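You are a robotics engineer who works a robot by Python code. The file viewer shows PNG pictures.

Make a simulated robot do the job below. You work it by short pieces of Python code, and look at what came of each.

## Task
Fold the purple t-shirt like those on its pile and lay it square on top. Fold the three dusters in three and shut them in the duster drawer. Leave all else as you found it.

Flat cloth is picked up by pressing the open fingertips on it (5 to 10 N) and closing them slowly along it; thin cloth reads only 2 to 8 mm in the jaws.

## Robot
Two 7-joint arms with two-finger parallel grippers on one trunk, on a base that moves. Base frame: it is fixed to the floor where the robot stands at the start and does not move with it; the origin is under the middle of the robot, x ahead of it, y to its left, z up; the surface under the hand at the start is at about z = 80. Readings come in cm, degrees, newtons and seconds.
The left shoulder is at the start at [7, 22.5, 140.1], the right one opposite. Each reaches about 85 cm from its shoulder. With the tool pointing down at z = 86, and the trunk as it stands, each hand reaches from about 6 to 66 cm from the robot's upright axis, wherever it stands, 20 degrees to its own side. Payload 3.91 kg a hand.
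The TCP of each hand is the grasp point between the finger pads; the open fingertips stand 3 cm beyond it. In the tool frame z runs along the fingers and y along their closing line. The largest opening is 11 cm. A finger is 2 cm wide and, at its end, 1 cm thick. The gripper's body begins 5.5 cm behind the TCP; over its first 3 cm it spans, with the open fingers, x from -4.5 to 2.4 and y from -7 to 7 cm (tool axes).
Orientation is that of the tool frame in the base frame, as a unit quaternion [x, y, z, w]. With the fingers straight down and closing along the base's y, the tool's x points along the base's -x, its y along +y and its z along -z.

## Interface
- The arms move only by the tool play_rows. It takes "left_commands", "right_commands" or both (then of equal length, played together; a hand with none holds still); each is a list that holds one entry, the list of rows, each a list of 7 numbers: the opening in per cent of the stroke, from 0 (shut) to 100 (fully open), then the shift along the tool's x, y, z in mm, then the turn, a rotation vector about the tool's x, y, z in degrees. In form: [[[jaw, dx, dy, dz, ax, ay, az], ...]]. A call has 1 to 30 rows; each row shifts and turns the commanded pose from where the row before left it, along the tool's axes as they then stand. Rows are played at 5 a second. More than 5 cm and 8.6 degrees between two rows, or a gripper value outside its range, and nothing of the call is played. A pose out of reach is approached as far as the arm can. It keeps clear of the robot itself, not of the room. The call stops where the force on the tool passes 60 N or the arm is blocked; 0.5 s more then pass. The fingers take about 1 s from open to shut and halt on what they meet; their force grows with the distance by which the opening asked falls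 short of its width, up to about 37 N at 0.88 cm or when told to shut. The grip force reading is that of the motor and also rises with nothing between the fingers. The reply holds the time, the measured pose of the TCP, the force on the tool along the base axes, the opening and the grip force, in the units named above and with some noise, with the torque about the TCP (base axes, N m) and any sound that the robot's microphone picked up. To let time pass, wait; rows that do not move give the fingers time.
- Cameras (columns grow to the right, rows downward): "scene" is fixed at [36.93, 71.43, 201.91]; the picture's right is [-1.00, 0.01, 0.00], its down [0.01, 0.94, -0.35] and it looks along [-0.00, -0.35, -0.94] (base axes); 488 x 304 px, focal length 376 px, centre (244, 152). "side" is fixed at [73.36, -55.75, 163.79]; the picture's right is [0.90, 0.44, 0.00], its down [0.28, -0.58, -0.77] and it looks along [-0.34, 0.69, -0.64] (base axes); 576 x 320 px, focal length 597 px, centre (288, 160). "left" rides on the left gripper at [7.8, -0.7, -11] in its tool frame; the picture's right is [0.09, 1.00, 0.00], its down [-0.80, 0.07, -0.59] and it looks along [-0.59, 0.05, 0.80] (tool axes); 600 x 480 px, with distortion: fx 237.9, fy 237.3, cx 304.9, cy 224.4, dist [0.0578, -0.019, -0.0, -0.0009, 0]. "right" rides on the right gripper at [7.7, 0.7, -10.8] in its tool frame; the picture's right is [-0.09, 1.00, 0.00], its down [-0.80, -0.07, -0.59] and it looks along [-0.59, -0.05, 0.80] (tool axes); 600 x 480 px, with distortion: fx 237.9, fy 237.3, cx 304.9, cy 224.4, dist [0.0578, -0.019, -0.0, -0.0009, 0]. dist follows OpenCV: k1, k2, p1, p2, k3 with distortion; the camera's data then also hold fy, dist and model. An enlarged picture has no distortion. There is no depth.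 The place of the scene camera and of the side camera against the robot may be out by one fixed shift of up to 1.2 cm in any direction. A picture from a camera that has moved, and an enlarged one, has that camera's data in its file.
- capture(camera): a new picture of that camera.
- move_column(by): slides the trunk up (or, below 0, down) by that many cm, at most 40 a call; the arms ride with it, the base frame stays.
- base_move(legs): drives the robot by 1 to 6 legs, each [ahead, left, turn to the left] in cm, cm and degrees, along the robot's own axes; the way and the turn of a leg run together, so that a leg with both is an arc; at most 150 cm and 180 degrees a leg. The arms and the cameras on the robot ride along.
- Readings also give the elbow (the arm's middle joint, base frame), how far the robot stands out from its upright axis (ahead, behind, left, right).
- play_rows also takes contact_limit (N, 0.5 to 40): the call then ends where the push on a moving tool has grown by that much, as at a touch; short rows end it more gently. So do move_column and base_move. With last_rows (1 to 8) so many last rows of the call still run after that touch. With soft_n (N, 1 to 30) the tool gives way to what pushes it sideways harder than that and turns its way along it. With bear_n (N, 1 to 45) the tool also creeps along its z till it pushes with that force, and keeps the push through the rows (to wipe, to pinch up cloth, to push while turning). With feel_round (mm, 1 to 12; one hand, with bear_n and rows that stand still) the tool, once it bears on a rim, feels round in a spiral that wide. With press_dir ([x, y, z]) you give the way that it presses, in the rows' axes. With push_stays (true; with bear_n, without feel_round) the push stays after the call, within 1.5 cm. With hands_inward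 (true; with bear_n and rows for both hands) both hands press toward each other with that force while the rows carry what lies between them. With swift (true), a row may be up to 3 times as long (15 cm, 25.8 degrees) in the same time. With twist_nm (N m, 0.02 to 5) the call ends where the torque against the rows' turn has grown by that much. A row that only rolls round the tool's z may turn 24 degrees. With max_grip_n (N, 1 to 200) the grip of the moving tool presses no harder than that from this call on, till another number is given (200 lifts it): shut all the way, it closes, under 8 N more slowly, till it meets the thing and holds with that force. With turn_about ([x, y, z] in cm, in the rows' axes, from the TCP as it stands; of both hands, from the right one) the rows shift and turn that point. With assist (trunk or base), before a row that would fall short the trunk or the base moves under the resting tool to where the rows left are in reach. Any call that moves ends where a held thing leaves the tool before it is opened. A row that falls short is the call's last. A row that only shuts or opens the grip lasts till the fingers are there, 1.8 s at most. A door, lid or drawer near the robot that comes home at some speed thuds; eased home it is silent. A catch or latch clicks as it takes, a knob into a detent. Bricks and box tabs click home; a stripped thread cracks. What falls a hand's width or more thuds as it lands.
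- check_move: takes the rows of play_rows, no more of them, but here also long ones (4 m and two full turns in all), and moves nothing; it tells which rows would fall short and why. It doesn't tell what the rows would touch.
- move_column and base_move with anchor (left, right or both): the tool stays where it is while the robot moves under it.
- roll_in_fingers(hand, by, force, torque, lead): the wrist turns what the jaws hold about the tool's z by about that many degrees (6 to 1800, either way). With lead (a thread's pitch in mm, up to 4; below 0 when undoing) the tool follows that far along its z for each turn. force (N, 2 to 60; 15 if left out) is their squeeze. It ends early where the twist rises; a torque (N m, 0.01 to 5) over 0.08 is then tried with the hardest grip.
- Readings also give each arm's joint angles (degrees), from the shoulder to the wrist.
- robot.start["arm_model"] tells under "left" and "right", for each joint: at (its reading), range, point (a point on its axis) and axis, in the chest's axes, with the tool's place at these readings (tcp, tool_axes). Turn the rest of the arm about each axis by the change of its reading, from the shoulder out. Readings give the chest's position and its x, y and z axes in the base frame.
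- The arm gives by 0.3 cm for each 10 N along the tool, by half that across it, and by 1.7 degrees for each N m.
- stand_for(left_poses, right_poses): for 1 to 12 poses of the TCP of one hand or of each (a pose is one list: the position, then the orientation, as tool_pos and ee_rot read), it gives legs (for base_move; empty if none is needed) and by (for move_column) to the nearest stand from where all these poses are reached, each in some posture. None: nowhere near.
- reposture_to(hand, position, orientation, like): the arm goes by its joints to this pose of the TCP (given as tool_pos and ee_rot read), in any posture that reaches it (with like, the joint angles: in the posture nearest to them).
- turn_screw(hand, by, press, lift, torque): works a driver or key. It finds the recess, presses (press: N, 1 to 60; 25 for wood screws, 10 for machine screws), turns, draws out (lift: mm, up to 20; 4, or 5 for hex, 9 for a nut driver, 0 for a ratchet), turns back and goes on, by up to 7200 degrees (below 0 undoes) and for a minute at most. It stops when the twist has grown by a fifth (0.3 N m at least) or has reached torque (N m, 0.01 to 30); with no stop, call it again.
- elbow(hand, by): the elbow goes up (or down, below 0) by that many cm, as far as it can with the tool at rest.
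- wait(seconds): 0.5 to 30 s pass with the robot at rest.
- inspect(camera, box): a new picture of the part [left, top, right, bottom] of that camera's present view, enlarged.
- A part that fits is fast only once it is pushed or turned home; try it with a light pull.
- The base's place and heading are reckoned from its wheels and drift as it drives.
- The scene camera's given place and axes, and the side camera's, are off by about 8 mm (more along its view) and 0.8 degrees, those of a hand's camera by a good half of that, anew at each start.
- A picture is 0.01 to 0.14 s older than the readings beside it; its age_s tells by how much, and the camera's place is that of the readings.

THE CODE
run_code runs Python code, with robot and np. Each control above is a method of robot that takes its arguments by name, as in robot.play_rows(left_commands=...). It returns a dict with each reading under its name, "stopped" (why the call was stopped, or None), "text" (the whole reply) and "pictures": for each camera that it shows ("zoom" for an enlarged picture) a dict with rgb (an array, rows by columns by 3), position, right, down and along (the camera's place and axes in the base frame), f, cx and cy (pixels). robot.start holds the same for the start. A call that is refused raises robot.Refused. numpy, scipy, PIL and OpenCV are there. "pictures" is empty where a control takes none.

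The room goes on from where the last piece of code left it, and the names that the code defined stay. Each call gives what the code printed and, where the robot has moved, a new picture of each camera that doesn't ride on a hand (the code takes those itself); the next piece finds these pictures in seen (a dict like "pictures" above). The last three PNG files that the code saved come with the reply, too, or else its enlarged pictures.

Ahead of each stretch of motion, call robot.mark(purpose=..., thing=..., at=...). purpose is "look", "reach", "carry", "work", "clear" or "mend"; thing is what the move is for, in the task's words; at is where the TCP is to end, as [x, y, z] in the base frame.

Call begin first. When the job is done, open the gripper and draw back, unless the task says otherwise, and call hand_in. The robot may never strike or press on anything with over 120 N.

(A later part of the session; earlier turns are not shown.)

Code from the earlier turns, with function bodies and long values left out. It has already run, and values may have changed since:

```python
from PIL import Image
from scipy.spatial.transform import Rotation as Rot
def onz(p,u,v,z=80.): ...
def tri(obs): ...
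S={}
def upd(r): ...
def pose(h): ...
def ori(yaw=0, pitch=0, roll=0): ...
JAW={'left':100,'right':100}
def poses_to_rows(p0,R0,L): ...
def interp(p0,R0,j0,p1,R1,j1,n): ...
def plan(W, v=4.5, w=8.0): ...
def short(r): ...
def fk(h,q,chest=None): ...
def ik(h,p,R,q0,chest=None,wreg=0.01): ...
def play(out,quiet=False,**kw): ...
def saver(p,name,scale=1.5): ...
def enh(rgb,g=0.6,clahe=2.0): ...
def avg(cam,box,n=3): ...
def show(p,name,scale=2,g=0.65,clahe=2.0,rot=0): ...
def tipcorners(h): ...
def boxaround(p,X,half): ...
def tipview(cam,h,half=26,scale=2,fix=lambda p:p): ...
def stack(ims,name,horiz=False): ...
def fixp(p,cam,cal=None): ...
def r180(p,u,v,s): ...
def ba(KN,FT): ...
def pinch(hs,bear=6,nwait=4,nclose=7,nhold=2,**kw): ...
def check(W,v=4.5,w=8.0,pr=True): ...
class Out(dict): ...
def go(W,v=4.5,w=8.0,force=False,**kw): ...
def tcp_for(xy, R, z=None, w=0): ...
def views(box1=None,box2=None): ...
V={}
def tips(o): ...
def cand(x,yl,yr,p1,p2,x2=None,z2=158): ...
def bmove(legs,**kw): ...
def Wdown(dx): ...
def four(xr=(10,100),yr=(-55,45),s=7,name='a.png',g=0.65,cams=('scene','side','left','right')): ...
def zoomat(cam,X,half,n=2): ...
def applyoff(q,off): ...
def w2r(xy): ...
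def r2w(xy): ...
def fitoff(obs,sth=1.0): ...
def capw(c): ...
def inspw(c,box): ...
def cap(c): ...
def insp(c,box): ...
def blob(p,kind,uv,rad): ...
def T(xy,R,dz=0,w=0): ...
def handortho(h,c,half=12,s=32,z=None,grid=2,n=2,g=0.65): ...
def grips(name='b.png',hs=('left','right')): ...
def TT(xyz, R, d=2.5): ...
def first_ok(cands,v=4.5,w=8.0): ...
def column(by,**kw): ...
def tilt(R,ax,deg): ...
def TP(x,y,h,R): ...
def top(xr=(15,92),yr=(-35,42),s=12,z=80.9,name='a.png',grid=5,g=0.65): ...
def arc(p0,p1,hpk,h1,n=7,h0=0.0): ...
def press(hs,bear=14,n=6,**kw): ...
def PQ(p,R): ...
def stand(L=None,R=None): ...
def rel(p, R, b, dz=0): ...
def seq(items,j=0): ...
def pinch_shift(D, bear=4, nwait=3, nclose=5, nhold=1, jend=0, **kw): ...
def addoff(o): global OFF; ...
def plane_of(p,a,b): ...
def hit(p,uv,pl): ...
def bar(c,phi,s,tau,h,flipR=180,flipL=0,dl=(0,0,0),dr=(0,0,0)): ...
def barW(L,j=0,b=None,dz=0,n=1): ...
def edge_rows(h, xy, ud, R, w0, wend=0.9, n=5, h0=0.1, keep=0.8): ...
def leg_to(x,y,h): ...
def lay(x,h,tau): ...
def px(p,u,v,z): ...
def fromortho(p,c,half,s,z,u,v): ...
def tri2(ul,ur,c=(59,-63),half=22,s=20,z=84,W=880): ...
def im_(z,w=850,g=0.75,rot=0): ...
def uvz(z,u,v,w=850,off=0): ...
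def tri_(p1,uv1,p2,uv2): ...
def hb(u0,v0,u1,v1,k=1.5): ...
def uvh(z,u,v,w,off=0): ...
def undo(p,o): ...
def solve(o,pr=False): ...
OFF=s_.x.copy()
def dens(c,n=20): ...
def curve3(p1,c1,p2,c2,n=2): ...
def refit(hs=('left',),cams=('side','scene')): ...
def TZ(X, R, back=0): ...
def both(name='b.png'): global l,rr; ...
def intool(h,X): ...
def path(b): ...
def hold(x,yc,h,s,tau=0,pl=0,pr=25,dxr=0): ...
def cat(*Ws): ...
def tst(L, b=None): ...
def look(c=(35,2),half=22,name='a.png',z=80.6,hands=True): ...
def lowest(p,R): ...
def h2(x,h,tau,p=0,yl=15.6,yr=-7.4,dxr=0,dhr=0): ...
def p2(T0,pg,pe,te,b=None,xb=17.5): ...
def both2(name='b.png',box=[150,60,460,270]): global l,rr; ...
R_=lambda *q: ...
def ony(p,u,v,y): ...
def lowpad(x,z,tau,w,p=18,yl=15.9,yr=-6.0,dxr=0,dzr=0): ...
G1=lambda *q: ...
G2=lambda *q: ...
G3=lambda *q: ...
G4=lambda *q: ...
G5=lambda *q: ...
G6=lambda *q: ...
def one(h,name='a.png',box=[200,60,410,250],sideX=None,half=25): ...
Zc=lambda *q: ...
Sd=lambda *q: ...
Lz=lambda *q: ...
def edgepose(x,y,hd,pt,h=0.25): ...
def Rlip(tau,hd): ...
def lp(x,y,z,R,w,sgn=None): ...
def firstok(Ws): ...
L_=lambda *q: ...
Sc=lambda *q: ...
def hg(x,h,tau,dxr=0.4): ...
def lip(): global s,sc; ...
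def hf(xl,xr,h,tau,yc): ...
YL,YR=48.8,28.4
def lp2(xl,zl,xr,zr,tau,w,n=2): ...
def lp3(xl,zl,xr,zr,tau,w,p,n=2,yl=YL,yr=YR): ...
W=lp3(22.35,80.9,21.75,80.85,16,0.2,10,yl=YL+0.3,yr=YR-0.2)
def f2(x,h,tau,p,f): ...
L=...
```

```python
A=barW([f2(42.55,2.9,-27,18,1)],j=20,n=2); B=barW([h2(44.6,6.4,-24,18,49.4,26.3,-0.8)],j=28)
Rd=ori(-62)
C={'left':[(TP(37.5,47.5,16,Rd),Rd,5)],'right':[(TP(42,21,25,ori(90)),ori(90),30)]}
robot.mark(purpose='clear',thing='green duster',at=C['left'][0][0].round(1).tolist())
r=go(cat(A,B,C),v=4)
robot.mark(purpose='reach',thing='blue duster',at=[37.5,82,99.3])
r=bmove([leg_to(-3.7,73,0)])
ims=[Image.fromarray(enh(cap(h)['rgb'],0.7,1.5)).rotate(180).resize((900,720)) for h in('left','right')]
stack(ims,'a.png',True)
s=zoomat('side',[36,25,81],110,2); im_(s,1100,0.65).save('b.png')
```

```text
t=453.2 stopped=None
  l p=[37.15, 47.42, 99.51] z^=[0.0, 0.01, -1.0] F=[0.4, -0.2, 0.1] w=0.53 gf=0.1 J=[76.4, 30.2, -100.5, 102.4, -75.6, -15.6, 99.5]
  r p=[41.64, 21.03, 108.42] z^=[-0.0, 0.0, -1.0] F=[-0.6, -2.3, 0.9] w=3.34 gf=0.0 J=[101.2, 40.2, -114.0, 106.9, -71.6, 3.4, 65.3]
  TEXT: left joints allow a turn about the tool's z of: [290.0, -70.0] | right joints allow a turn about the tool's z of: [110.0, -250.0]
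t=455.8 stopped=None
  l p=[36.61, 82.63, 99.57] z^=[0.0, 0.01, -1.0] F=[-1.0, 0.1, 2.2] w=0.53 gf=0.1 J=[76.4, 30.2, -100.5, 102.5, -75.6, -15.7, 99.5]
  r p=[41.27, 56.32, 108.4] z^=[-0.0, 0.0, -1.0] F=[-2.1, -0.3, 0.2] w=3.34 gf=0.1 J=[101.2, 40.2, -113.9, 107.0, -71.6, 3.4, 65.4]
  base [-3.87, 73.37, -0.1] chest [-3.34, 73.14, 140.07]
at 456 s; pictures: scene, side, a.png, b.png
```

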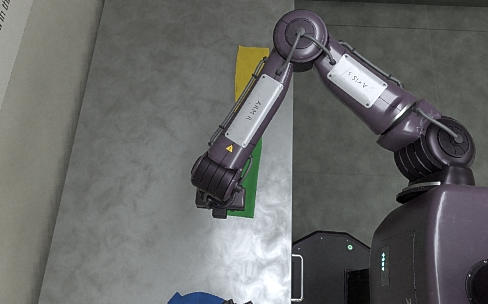

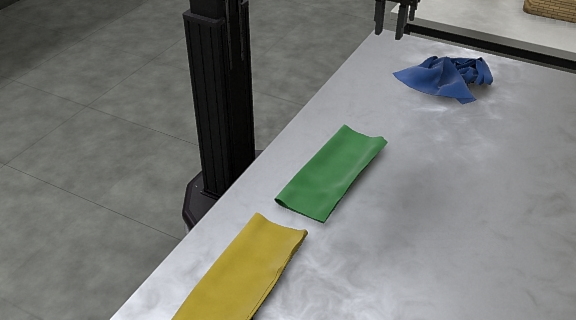

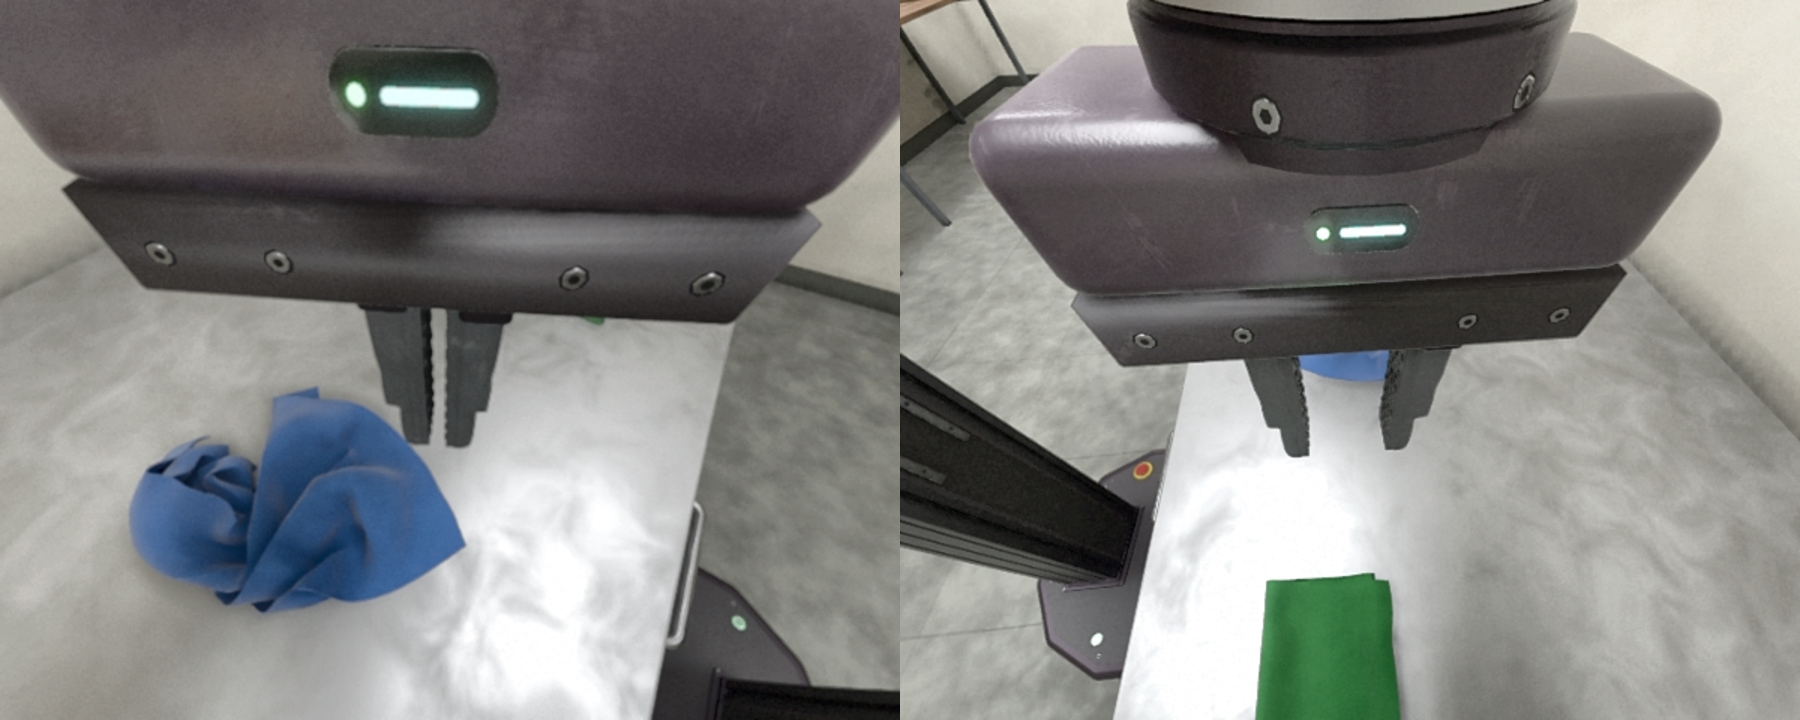

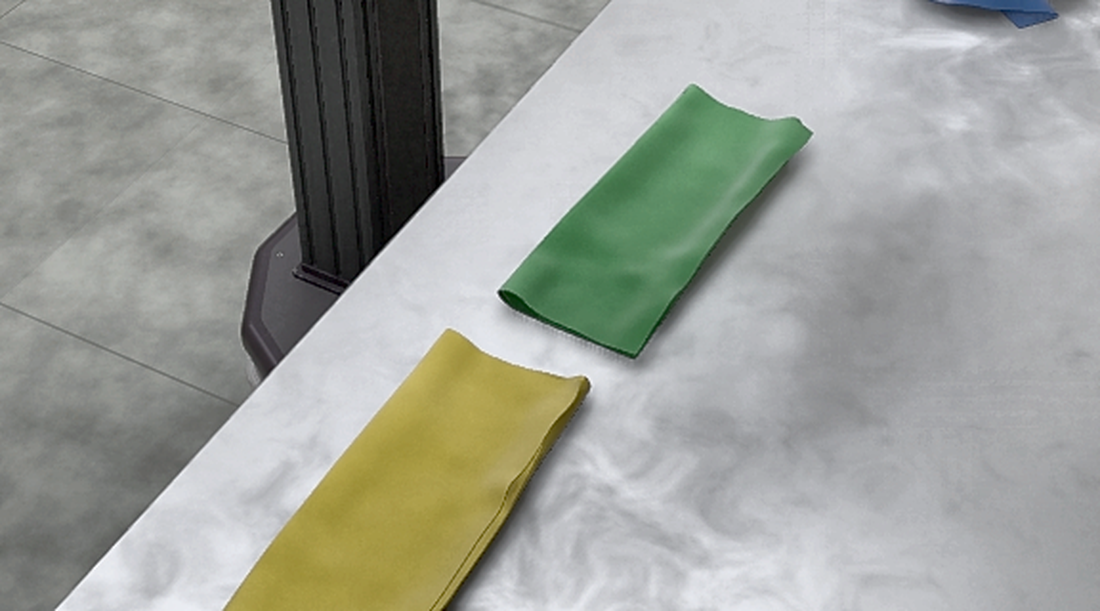

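```python
bl=avg('left',hb(115,370,490,630),4); im_(bl,1200,0.55,180).save('a.png')
I=handortho('left',(42,83),half=24,s=20,z=80.5,grid=2,g=0.55); I.save('b.png')
p=cap('left'); print('corner',onz(p,600-465/1.5,480-545/1.5,80.5).round(2))
for u,v in[(700,508),(677,643)]: print('handle',[onz(p,600-u/1.5,480-v/1.5,zz).round(1).tolist() for zz in(71,73,75)])
```

```text
corner [34.54 82.94 80.5 ]
handle [[16.5, 64.2, 71.0], [17.3, 65.5, 73.0], [18.1, 66.8, 75.0]]
handle [[16.0, 77.6, 71.0], [16.9, 78.2, 73.0], [17.7, 78.8, 75.0]]
at 456 s; pictures: a.png, b.png
```

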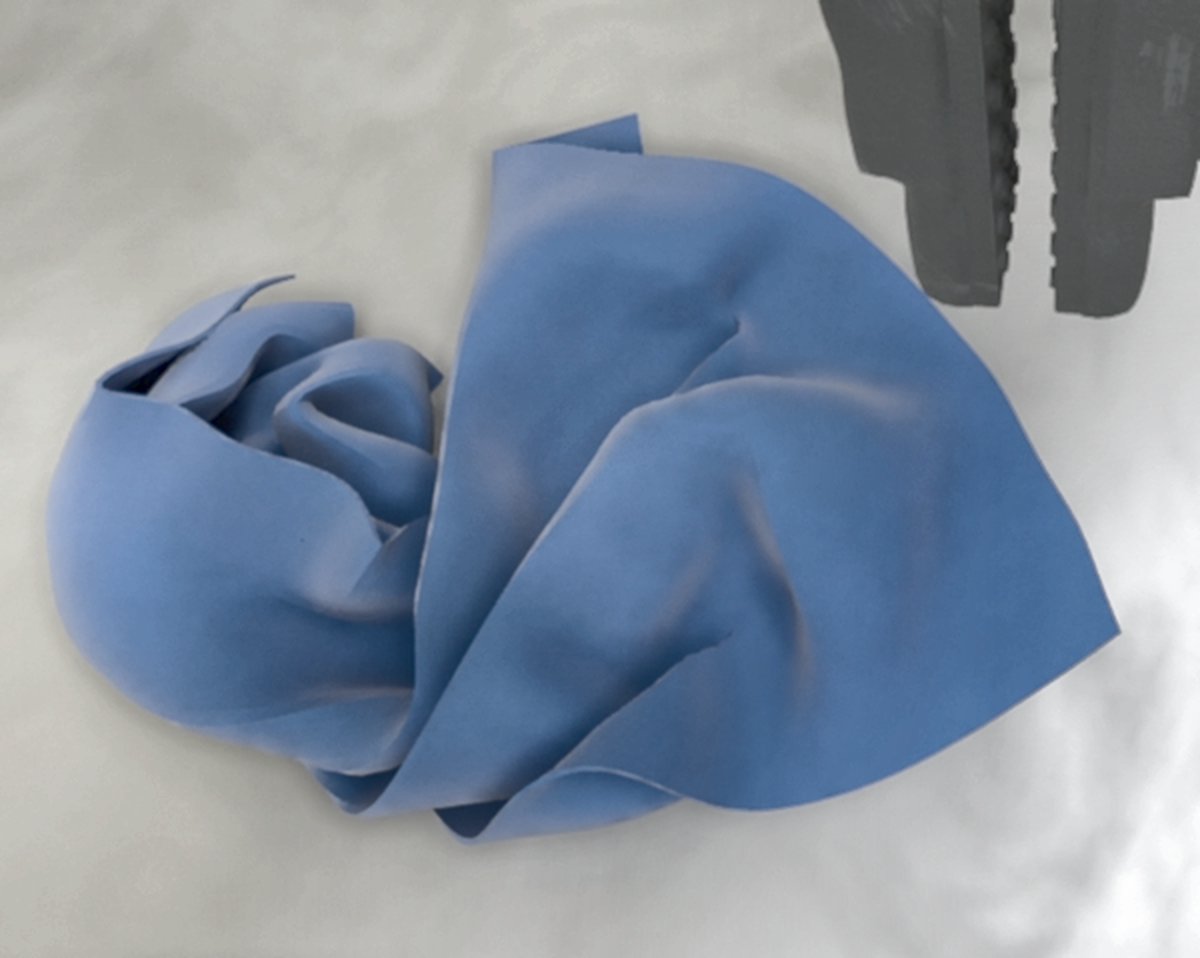

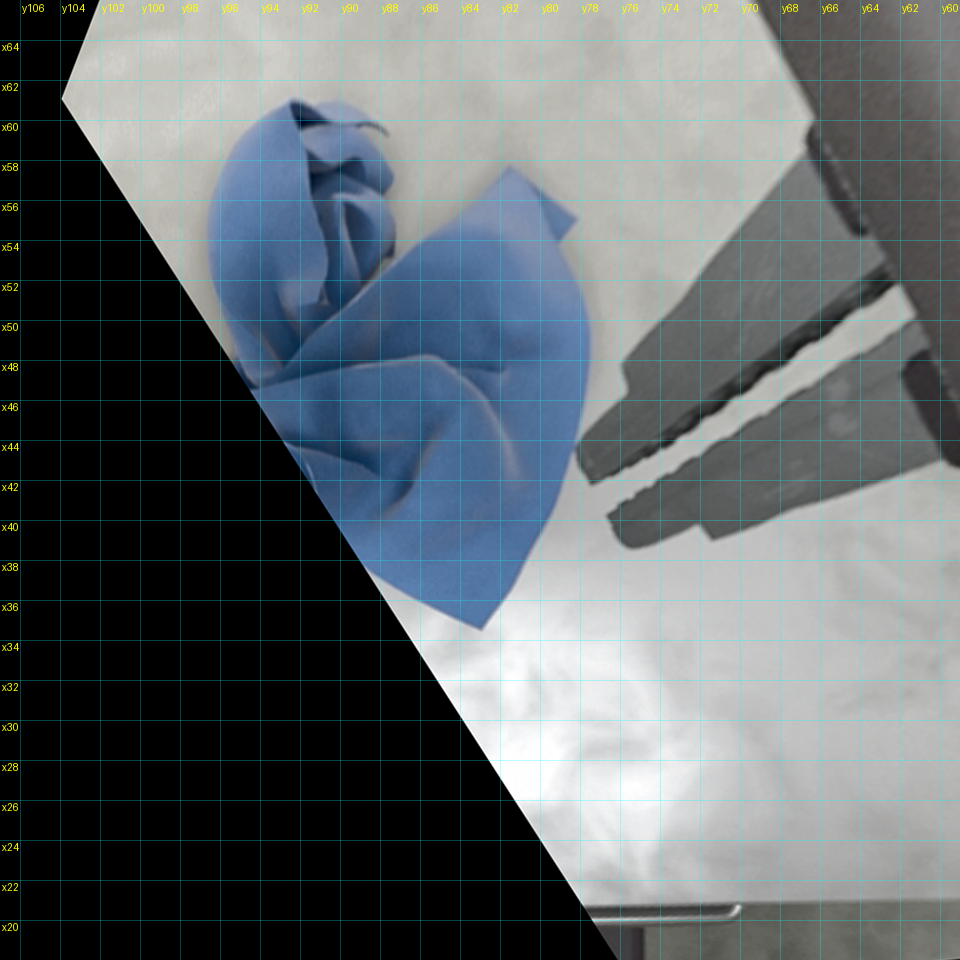

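```python
robot.mark(purpose='reach',thing='blue duster',at=TP(37.4,83.6,0.2,Rd).round(1).tolist())
Re=ori(-90)
check({'left':[(TP(37.4,83.6,0.5,Rd),Rd,5),(TP(21.9,85.5,0,Re),Re,5)]})
r=go({'left':[(TP(37.4,83.6,3,Rd),Rd,5),(TP(37.4,83.6,0.45,Rd),Rd,5,2)]},quiet=True)
r=press(['left'],bear=6,n=6); print(r.get('left_mean force'),S['left_elbow'])
z=one('left',box=[200,60,410,250],sideX=[38,83,81],half=25)
```

```text
CHECK: every row is in reach
  TEXT: left joints allow a turn about the tool's z of: [270.0, -250.0]
t=458.7 stopped=None
  l p=[37.44, 83.76, 83.16] z^=[-0.0, -0.0, -1.0] F=[1.8, 0.5, 4.6] w=0.51 gf=0.1 J=[62.2, 22.0, -110.8, 76.6, -53.4, -18.2, 81.0]
  r p=[41.27, 56.58, 108.45] z^=[-0.0, 0.0, -1.0] F=[-2.1, -1.6, 0.0] w=3.34 gf=0.0 J=[101.2, 40.2, -113.9, 107.0, -71.7, 3.4, 65.4]
[0.35, 0.44, 1.63] [27.9, 105.6, 126.2]
at 459 s; pictures: scene, side, a.png
```

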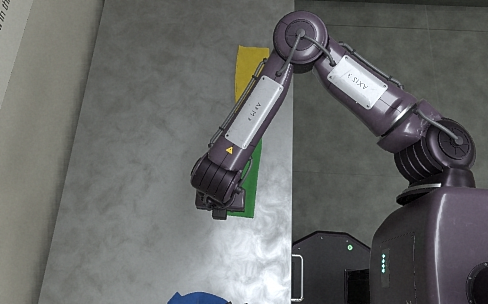

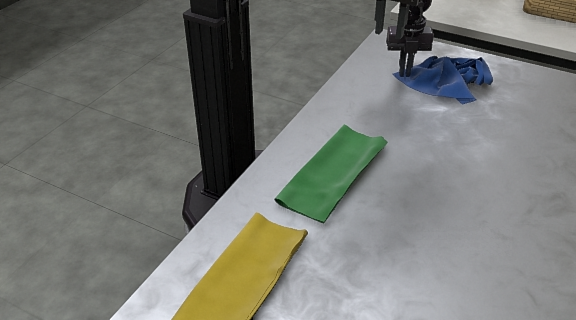

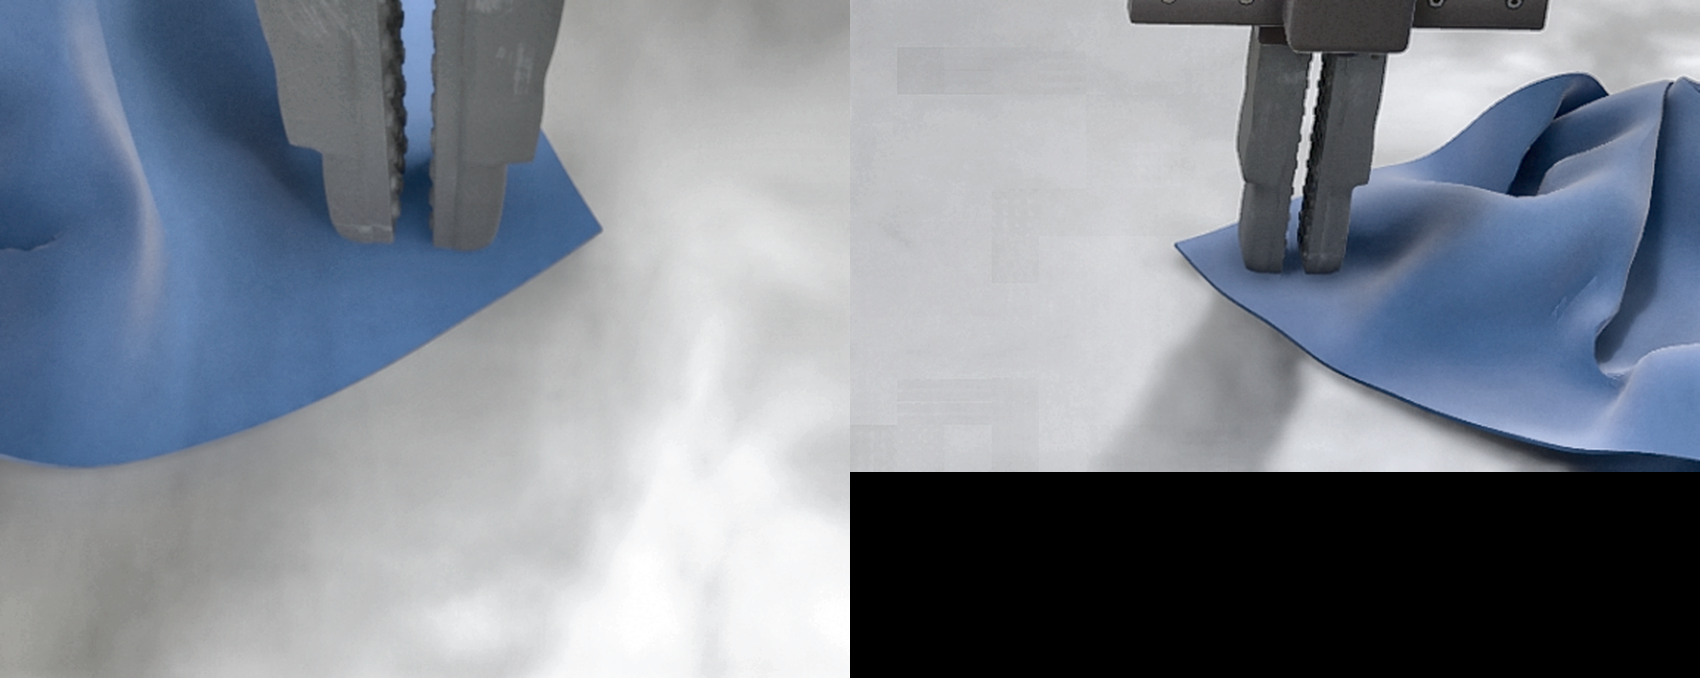

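```python
p,Rc=pose('left')
robot.mark(purpose='carry',thing='blue duster',at=[22.0,85.5,p[2].round(1)])
r=go({'left':[(p,Rc,5,2),([22.1,85.5,p[2]],Re,5)]},v=2.2,bear_n=5); print(S['left_elbow'])
z=one('left',box=[200,60,410,250],sideX=[22,86,81],half=25)
I=handortho('left',(24,87),half=9,s=45,z=80.3,grid=1,g=0.55); I.save('b.png')
```

```text
t=461.2 stopped=None
  l p=[22.1, 85.44, 83.13] z^=[0.0, -0.0, -1.0] F=[1.7, -0.1, 5.0] w=0.51 gf=0.2 J=[59.6, 31.0, -121.8, 102.4, -46.0, -35.1, 65.0]
  r p=[41.26, 56.6, 108.44] z^=[-0.0, -0.0, -1.0] F=[-0.1, -0.1, -0.6] w=3.34 gf=0.1 J=[101.2, 40.1, -113.9, 106.8, -71.6, 3.5, 65.3]
  TEXT: left joints allow a turn about the tool's z of: [250.0, -290.0]
[25.3, 110.1, 125.7]
at 461 s; pictures: scene, side, a.png, b.png
```

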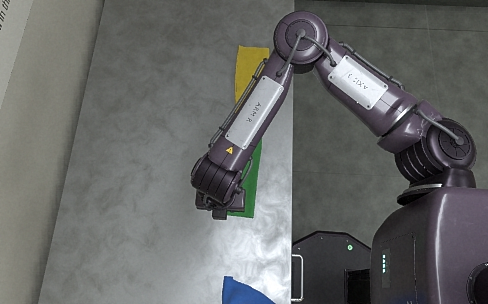

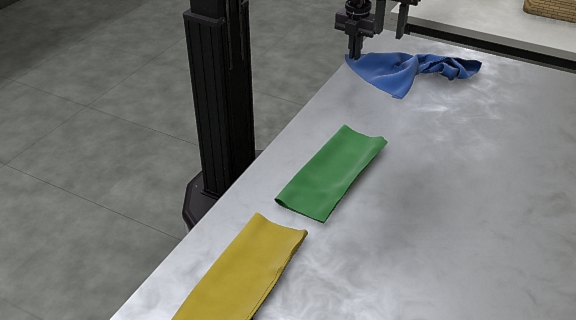

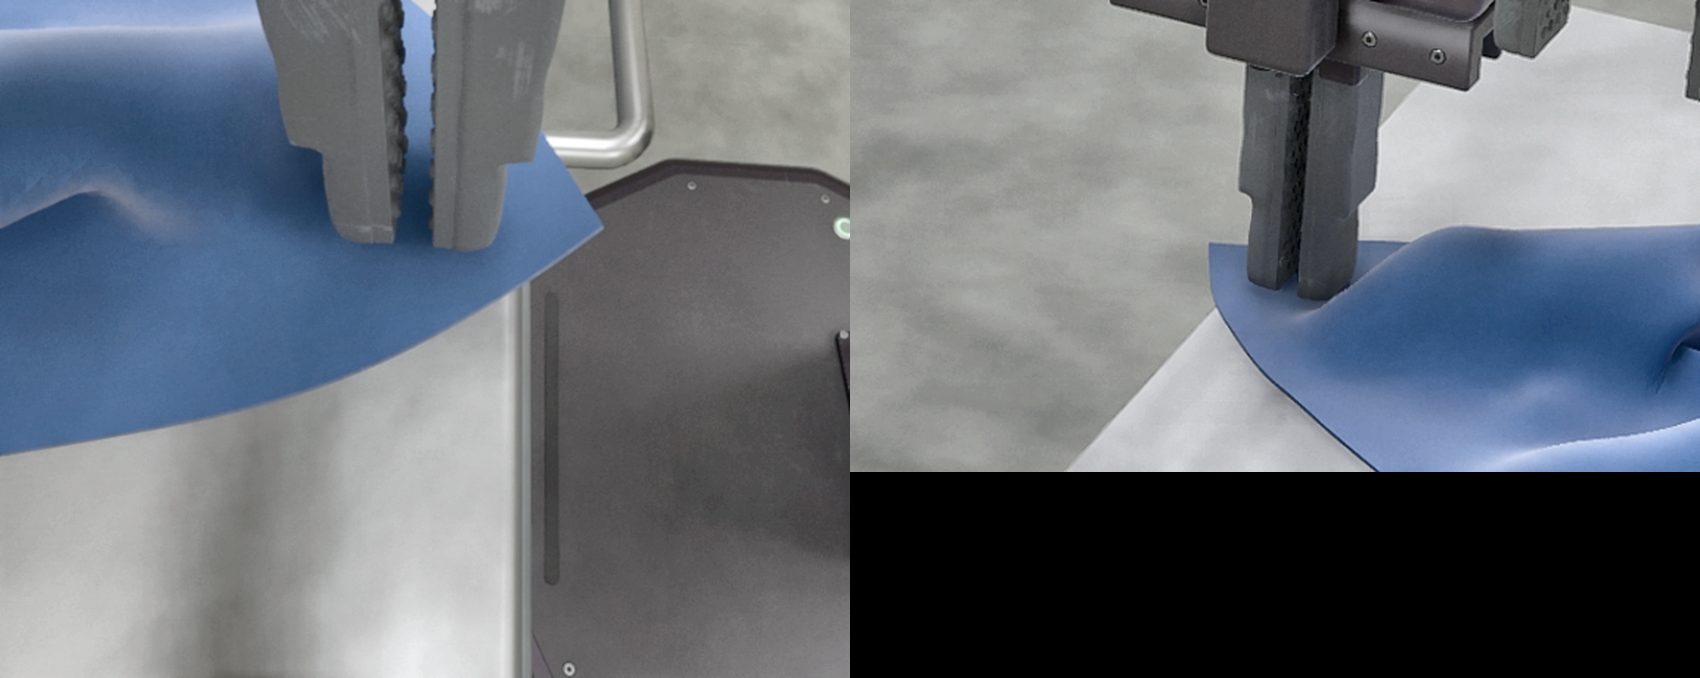

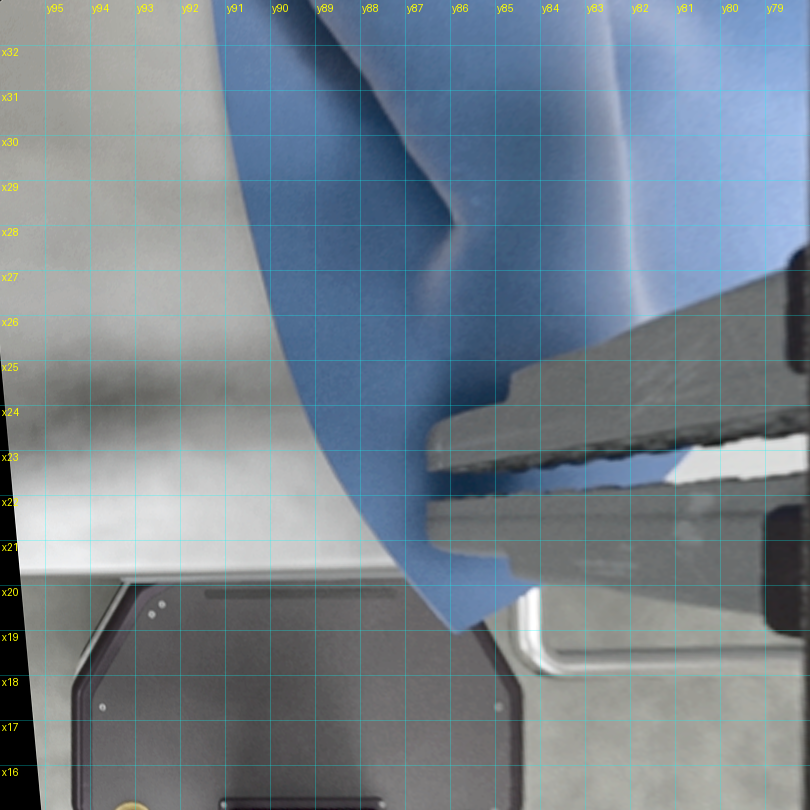

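```python
print(short(S)); print(S['robot x, y, heading'],S['chest position'],JAW,OFF)
z=one('left',box=[120,20,480,320],sideX=[32,80,81],half=110)
a=handortho('left',(26,83),half=14,s=32); a.save('b.png')
```

```text
t=461.2 stopped=None
  l p=[22.1, 85.44, 83.13] z^=[0.0, -0.0, -1.0] F=[1.7, -0.1, 5.0] w=0.51 gf=0.2 J=[59.6, 31.0, -121.8, 102.4, -46.0, -35.1, 65.0]
  r p=[41.26, 56.6, 108.44] z^=[-0.0, -0.0, -1.0] F=[-0.1, -0.1, -0.6] w=3.34 gf=0.1 J=[101.2, 40.1, -113.9, 106.8, -71.6, 3.5, 65.3]
[-3.86, 73.4, -0.1] [-3.43, 73.46, 140.04] {'left': 5, 'right': 30} [0.06060799 1.53945803 2.50798875]
at 461 s; pictures: a.png, b.png
```

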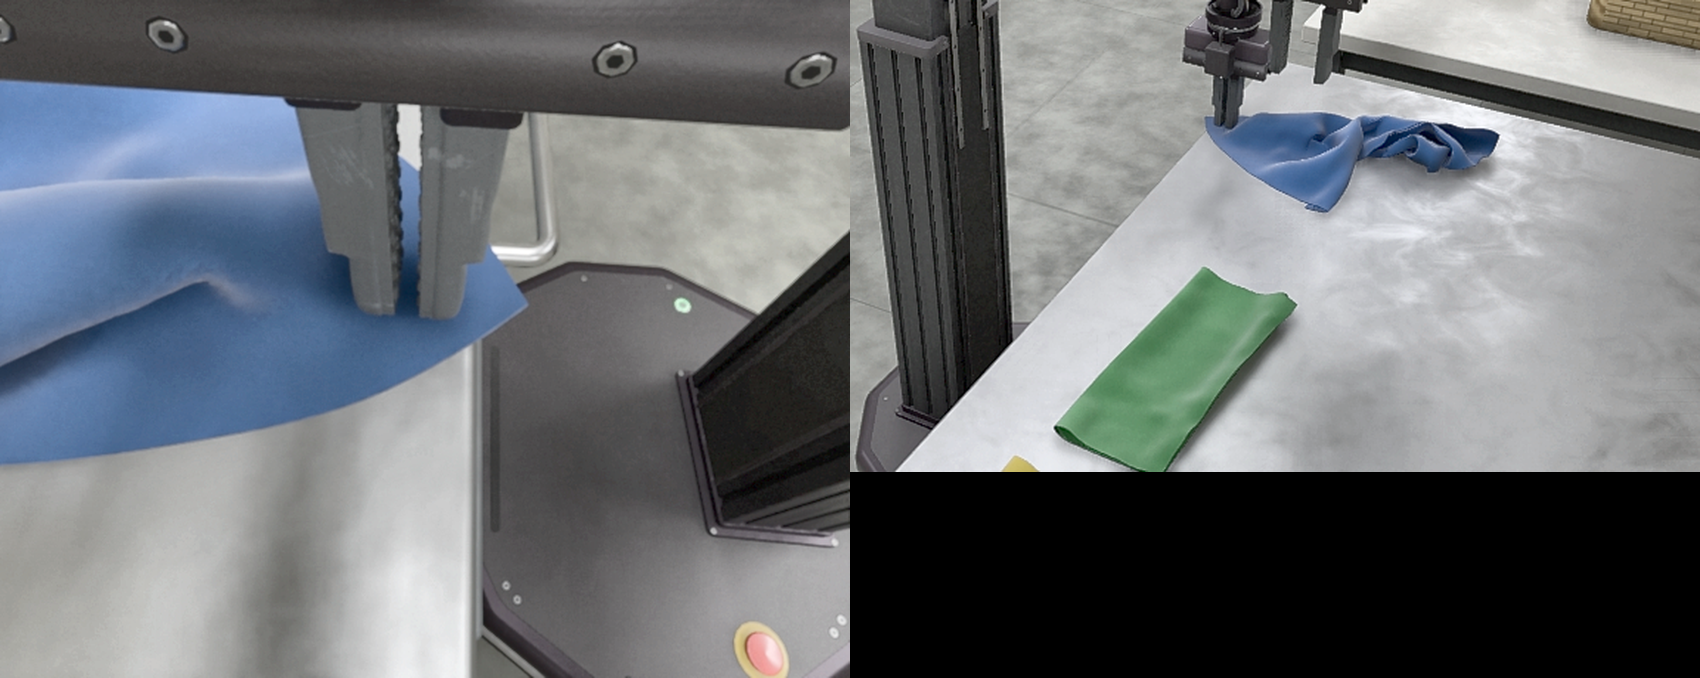

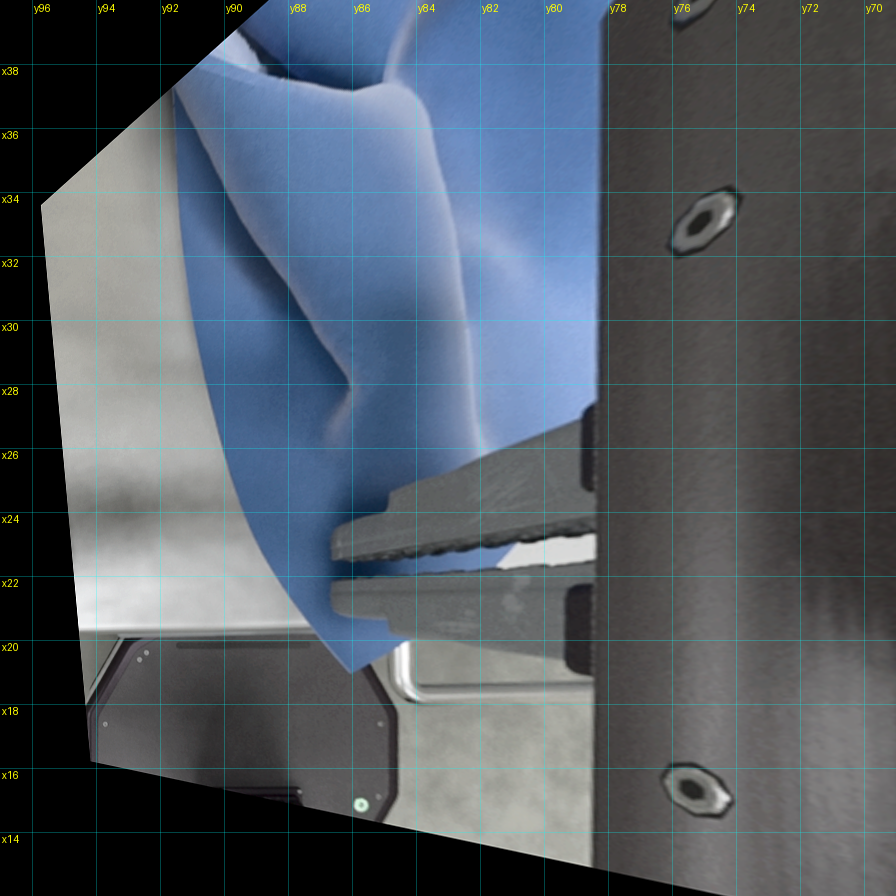

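```python
RLl=Rot.from_euler('z',-17,degrees=True)*tilt(ori(-90),[0,-1,0],62)
p,Rc=pose('left')
Rm=Rot.from_euler('z',-8,degrees=True)*tilt(ori(-90),[0,-1,0],25)
W2={'left':[(p+[-0.7,0,2.0],Rc,8),(TZ([18.0,86.0,83.0],Rm),Rm,22),lp(16.0,86.3,79.6,RLl,3.5)]}
print(check(W2))
robot.mark(purpose='work',thing='blue duster',at=[21.4,85.4,83.1])
d=Rc.inv().apply([-3.5,0,0])
r=upd(robot.play_rows(left_commands=[[[5,float(d[0]),float(d[1]),0,0,0,0]]*2],bear_n=5)); print(short(r))
p,Rc=pose('left')
W2={'left':[(p+[0,0,2.0],Rc,8),(TZ([18.0,86.0,83.0],Rm),Rm,22),lp(16.0,86.3,79.6,RLl,3.5)]}
robot.mark(purpose='reach',thing='blue duster',at=W2['left'][-1][0].tolist())
go(W2,v=3,w=8)
z=one('left',box=[200,60,410,250],sideX=[19,86,80],half=25)
```

```text
CHECK: every row is in reach
True
t=462.0 stopped=None
  l p=[21.39, 85.43, 83.13] z^=[0.0, -0.0, -1.0] F=[1.7, 0.4, 6.5] w=0.51 gf=0.0 J=[59.1, 31.2, -122.1, 103.2, -45.8, -36.1, 65.3]
  r p=[41.28, 56.6, 108.43] z^=[-0.0, -0.0, -1.0] F=[0.0, -0.2, -0.5] w=3.34 gf=0.0 J=[101.2, 40.1, -113.9, 106.9, -71.6, 3.5, 65.3]
t=465.0 stopped=None
  l p=[14.24, 86.89, 82.45] z^=[0.84, -0.26, -0.47] F=[0.7, 1.7, 1.7] w=3.52 gf=0.0 J=[4.3, 33.4, -120.1, 78.4, 84.1, -16.5, -43.4]
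  r p=[41.33, 56.62, 108.42] z^=[-0.01, -0.0, -1.0] F=[-2.3, -3.3, -1.0] w=3.34 gf=0.0 J=[101.2, 39.9, -113.9, 106.4, -71.7, 3.7, 65.1]
  TEXT: left joints allow a turn about the tool's z of: [130.0, -280.0]
at 465 s; pictures: scene, side, a.png
```

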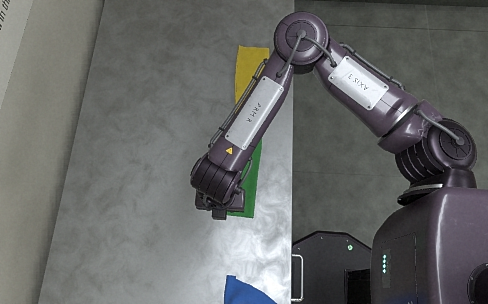

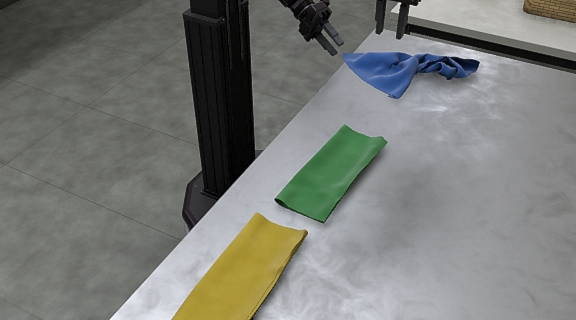

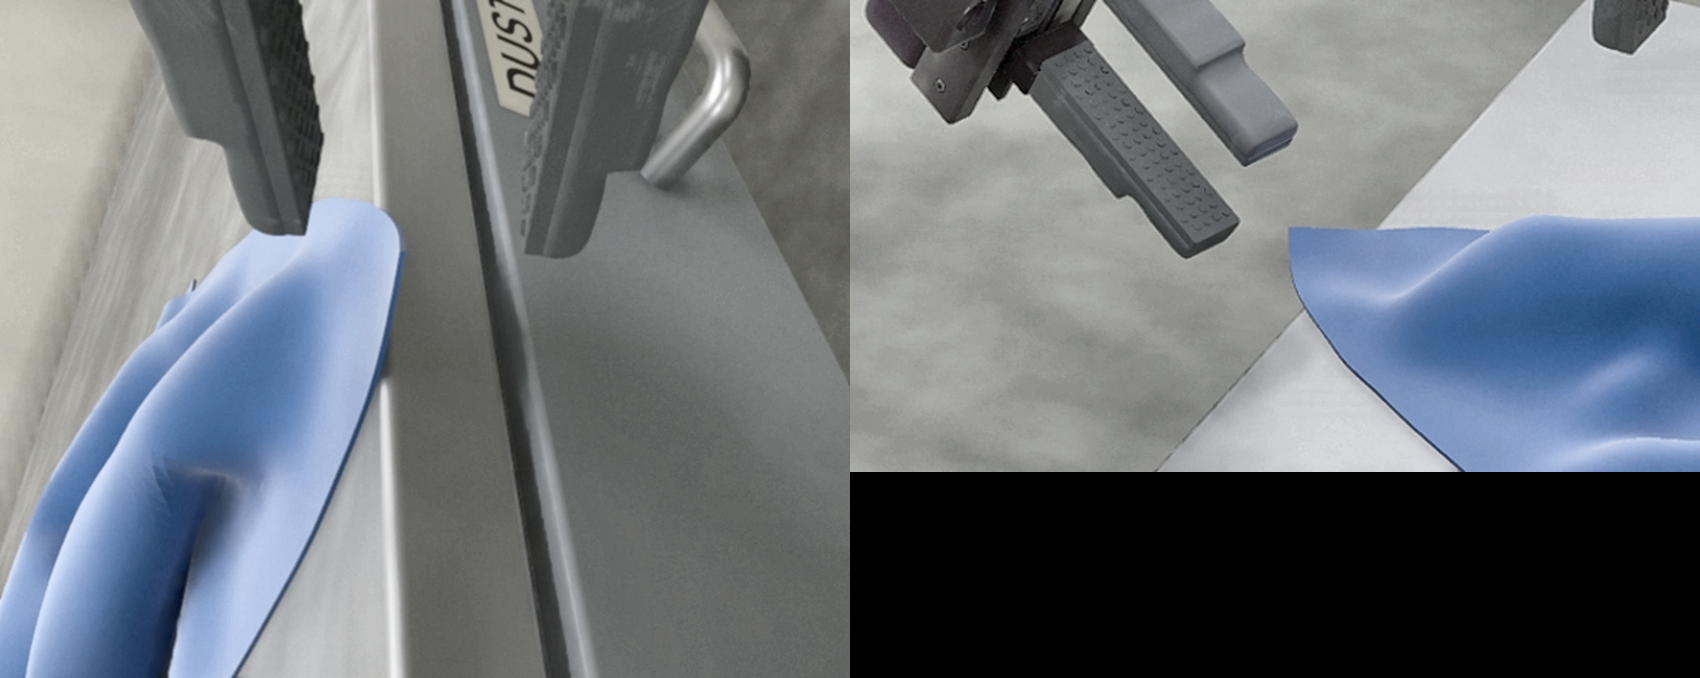

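```python
im,zs,T=tipview('side','left',14,1)
print(T.round(2)); im.save('a.png')
zl=avg('left',[0,0,600,480],2); V['lwide']=zl; im_(zl,1200,0.6,180).save('b.png')
```

```text
side left [[[289.0, 129.0], [344.0, 101.0], [360.0, 75.0], [305.0, 103.0]], [[233.0, 218.0], [287.0, 190.0], [271.0, 214.0], [217.0, 242.0]]]
[[[17.26 84.91 82.6 ]
  [17.86 86.82 82.6 ]
  [18.3  86.68 83.49]
  [17.71 84.77 83.48]]

 [[15.69 85.4  79.49]
  [16.28 87.32 79.49]
  [15.84 87.46 78.61]
  [15.24 85.55 78.6 ]]]
at 465 s; pictures: a.png, b.png
```

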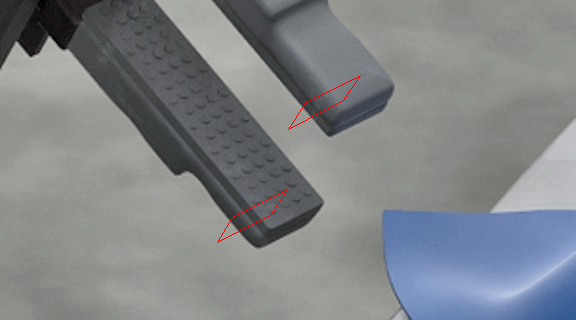

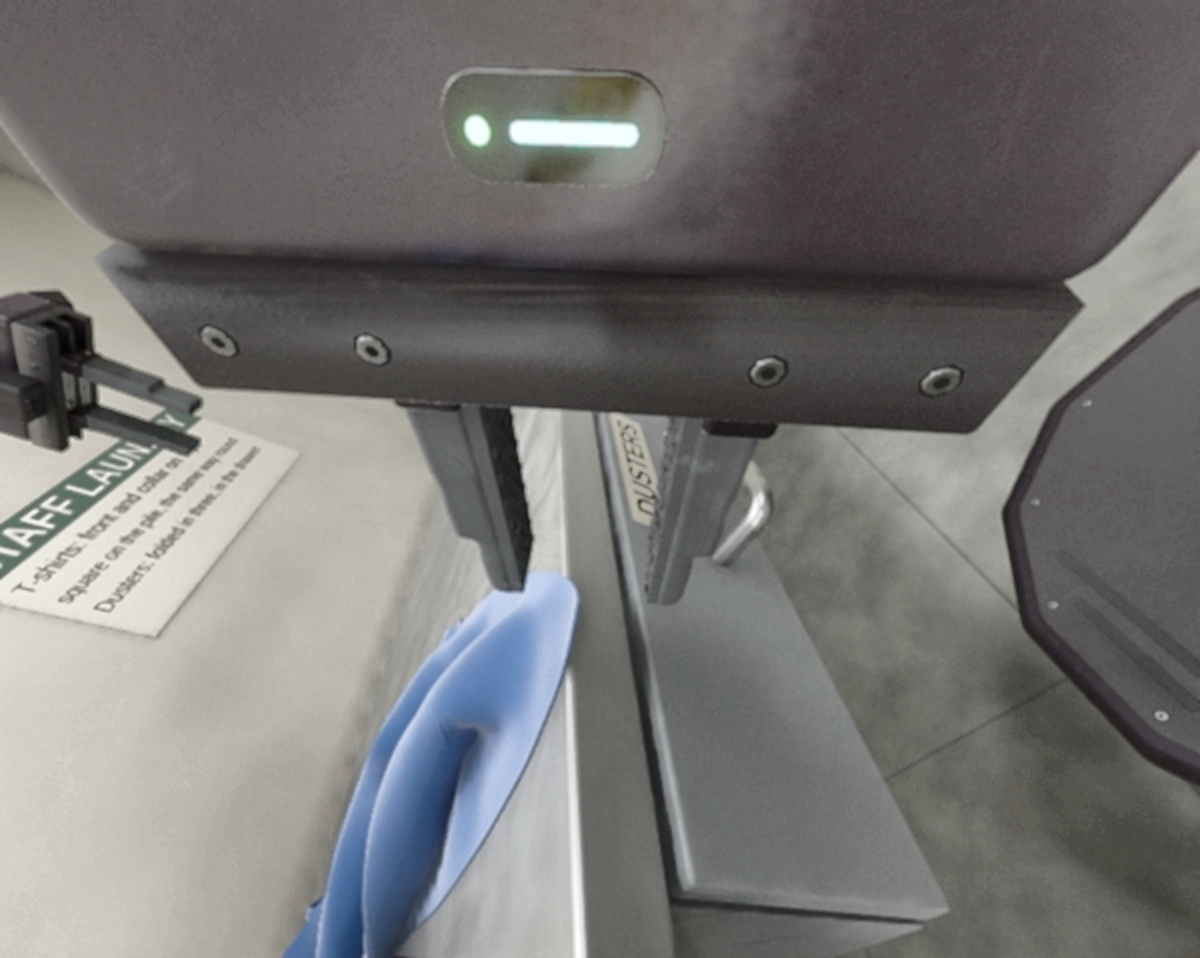

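```python
o=fitoff([(zs,(267,232),T[1][0]),(zs,(324,202),T[1][1]),(zs,(331,137),T[0][0]),(zs,(388,107),T[0][1])],sth=0.1)
zs2=applyoff(zs,o)
X,res=tri([(zs2,384,210),(V['leftc'],*uvh(V['leftc'],404,250,850))]); print(X.round(2),np.round(res,2))
for uv in [(576,118),(493,211),(398,309)]: print(onz(zs2,*uv,z=80.1).round(2))
for uv in [(388,660),(384,400),(376,150),(371,10)]: print('edge',onz(V['leftc'],*uvh(V['leftc'],*uv,850),z=80.1).round(2))
```

```text
off [-1.07 -0.   -0.  ] res [0.15 0.07 0.08 0.15]
[18.4  85.9  80.47] [0.03 0.03]
[20.48 93.09 80.1 ]
[20.54 87.78 80.1 ]
[20.43 82.34 80.1 ]
edge [20.24 92.34 80.1 ]
edge [20.12 88.06 80.1 ]
edge [20.16 81.02 80.1 ]
edge [20.23 74.45 80.1 ]
at 465 s; pictures: none, as the robot has not moved
```

```python
addoff(o)
W={'left':[lp(17.6,86.0,79.2,RLl,3.2),lp(19.2,85.7,79.4,RLl,3.0),lp(19.3,85.7,81.1,RLl,2.6),lp(20.3,85.55,81.2,RLl,2.0)]}
robot.mark(purpose='reach',thing='blue duster',at=W['left'][-1][0].tolist())
go(W,v=0.9,w=8,contact_limit=10)
z=one('left',box=[200,60,410,250],sideX=[19,86,80],half=20)
```

```text
OFF [-1.    1.54  2.51]
t=467.6 stopped=None
  l p=[18.2, 86.22, 83.47] z^=[0.84, -0.26, -0.47] F=[-0.1, 0.3, 1.1] w=1.98 gf=0.1 J=[1.0, 38.0, -105.7, 85.4, 73.4, -11.4, -47.9]
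  r p=[41.31, 56.62, 108.43] z^=[-0.0, -0.0, -1.0] F=[-1.6, -2.4, 0.1] w=3.34 gf=0.0 J=[101.1, 39.9, -114.0, 106.5, -71.6, 3.6, 65.1]
  TEXT: left joints allow a turn about the tool's z of: [130.0, -280.0]
at 468 s; pictures: scene, side, a.png
```

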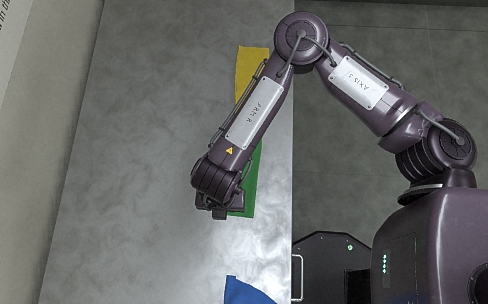

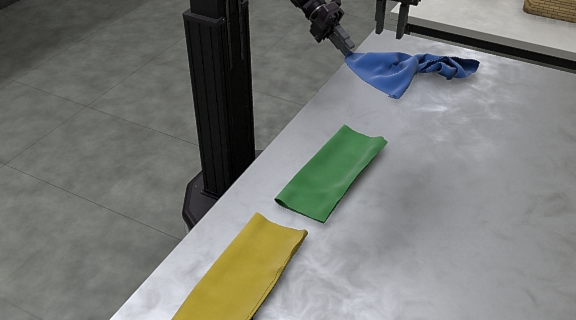

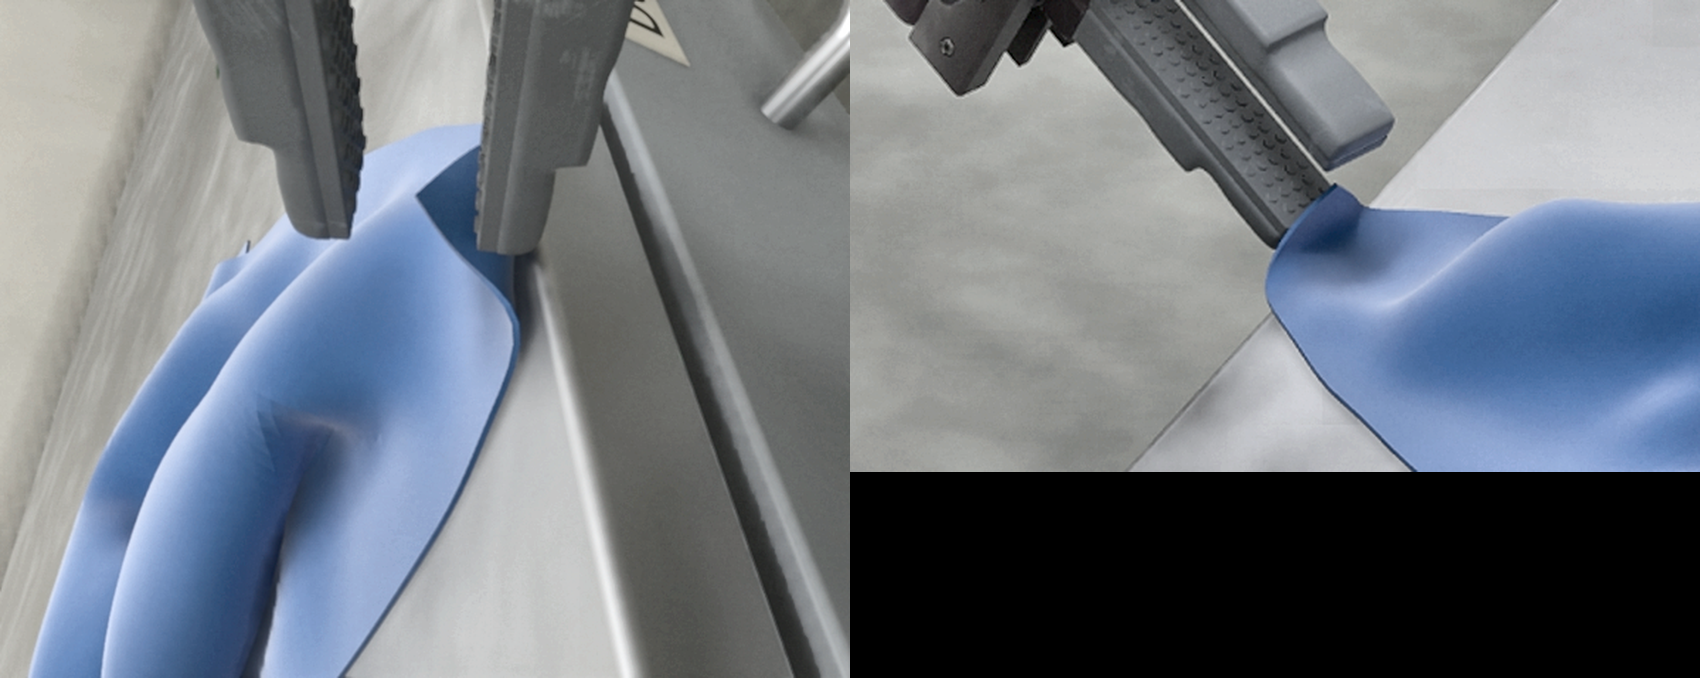

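```python
X,res=tri([(V['sidec'],*uvz(V['sidec'],1335,184,850,850)),(V['leftc'],*uvh(V['leftc'],416,193,850))]); print(X.round(2),np.round(res,2),intool('left',X).round(2))
print(tipcorners('left').round(2))
```

```text
[20.64 85.43 82.09] [0. 0.] [-0.03  0.   -0.09]
[[[20.88 84.35 82.92]
  [21.47 86.26 82.92]
  [21.92 86.13 83.8 ]
  [21.33 84.21 83.8 ]]

 [[19.98 84.62 81.18]
  [20.57 86.53 81.17]
  [20.11 86.67 80.29]
  [19.53 84.76 80.3 ]]]
at 468 s; pictures: none, as the robot has not moved
```

```python
def RL_(tau,hd=-15): return Rot.from_euler('z',hd,degrees=True)*tilt(ori(-90),[0,-1,0],tau)
W={'left':[lp(20.25,85.55,81.15,RL_(48,-16),2.1),lp(20.2,85.55,80.95,RL_(32),2.0),lp(20.15,85.55,80.55,RL_(18),1.7)]}
robot.mark(purpose='reach',thing='blue duster',at=W['left'][-1][0].tolist())
go(W,v=2.0,w=7)
z=one('left',box=[200,60,410,250],sideX=[20,86,81],half=16)
```

```text
t=469.5 stopped=None
  l p=[20.09, 85.59, 83.7] z^=[0.3, -0.08, -0.95] F=[-0.7, 0.3, 1.5] w=1.69 gf=0.1 J=[8.3, 49.6, -82.8, 111.4, 6.3, -56.4, -24.6]
  r p=[41.29, 56.64, 108.43] z^=[-0.01, -0.0, -1.0] F=[-1.7, -2.9, -0.2] w=3.34 gf=0.2 J=[101.1, 40.0, -113.9, 106.7, -71.6, 3.5, 65.2]
  TEXT: left joints allow a turn about the tool's z of: [220.0, -230.0]
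at 469 s; pictures: scene, side, a.png
```

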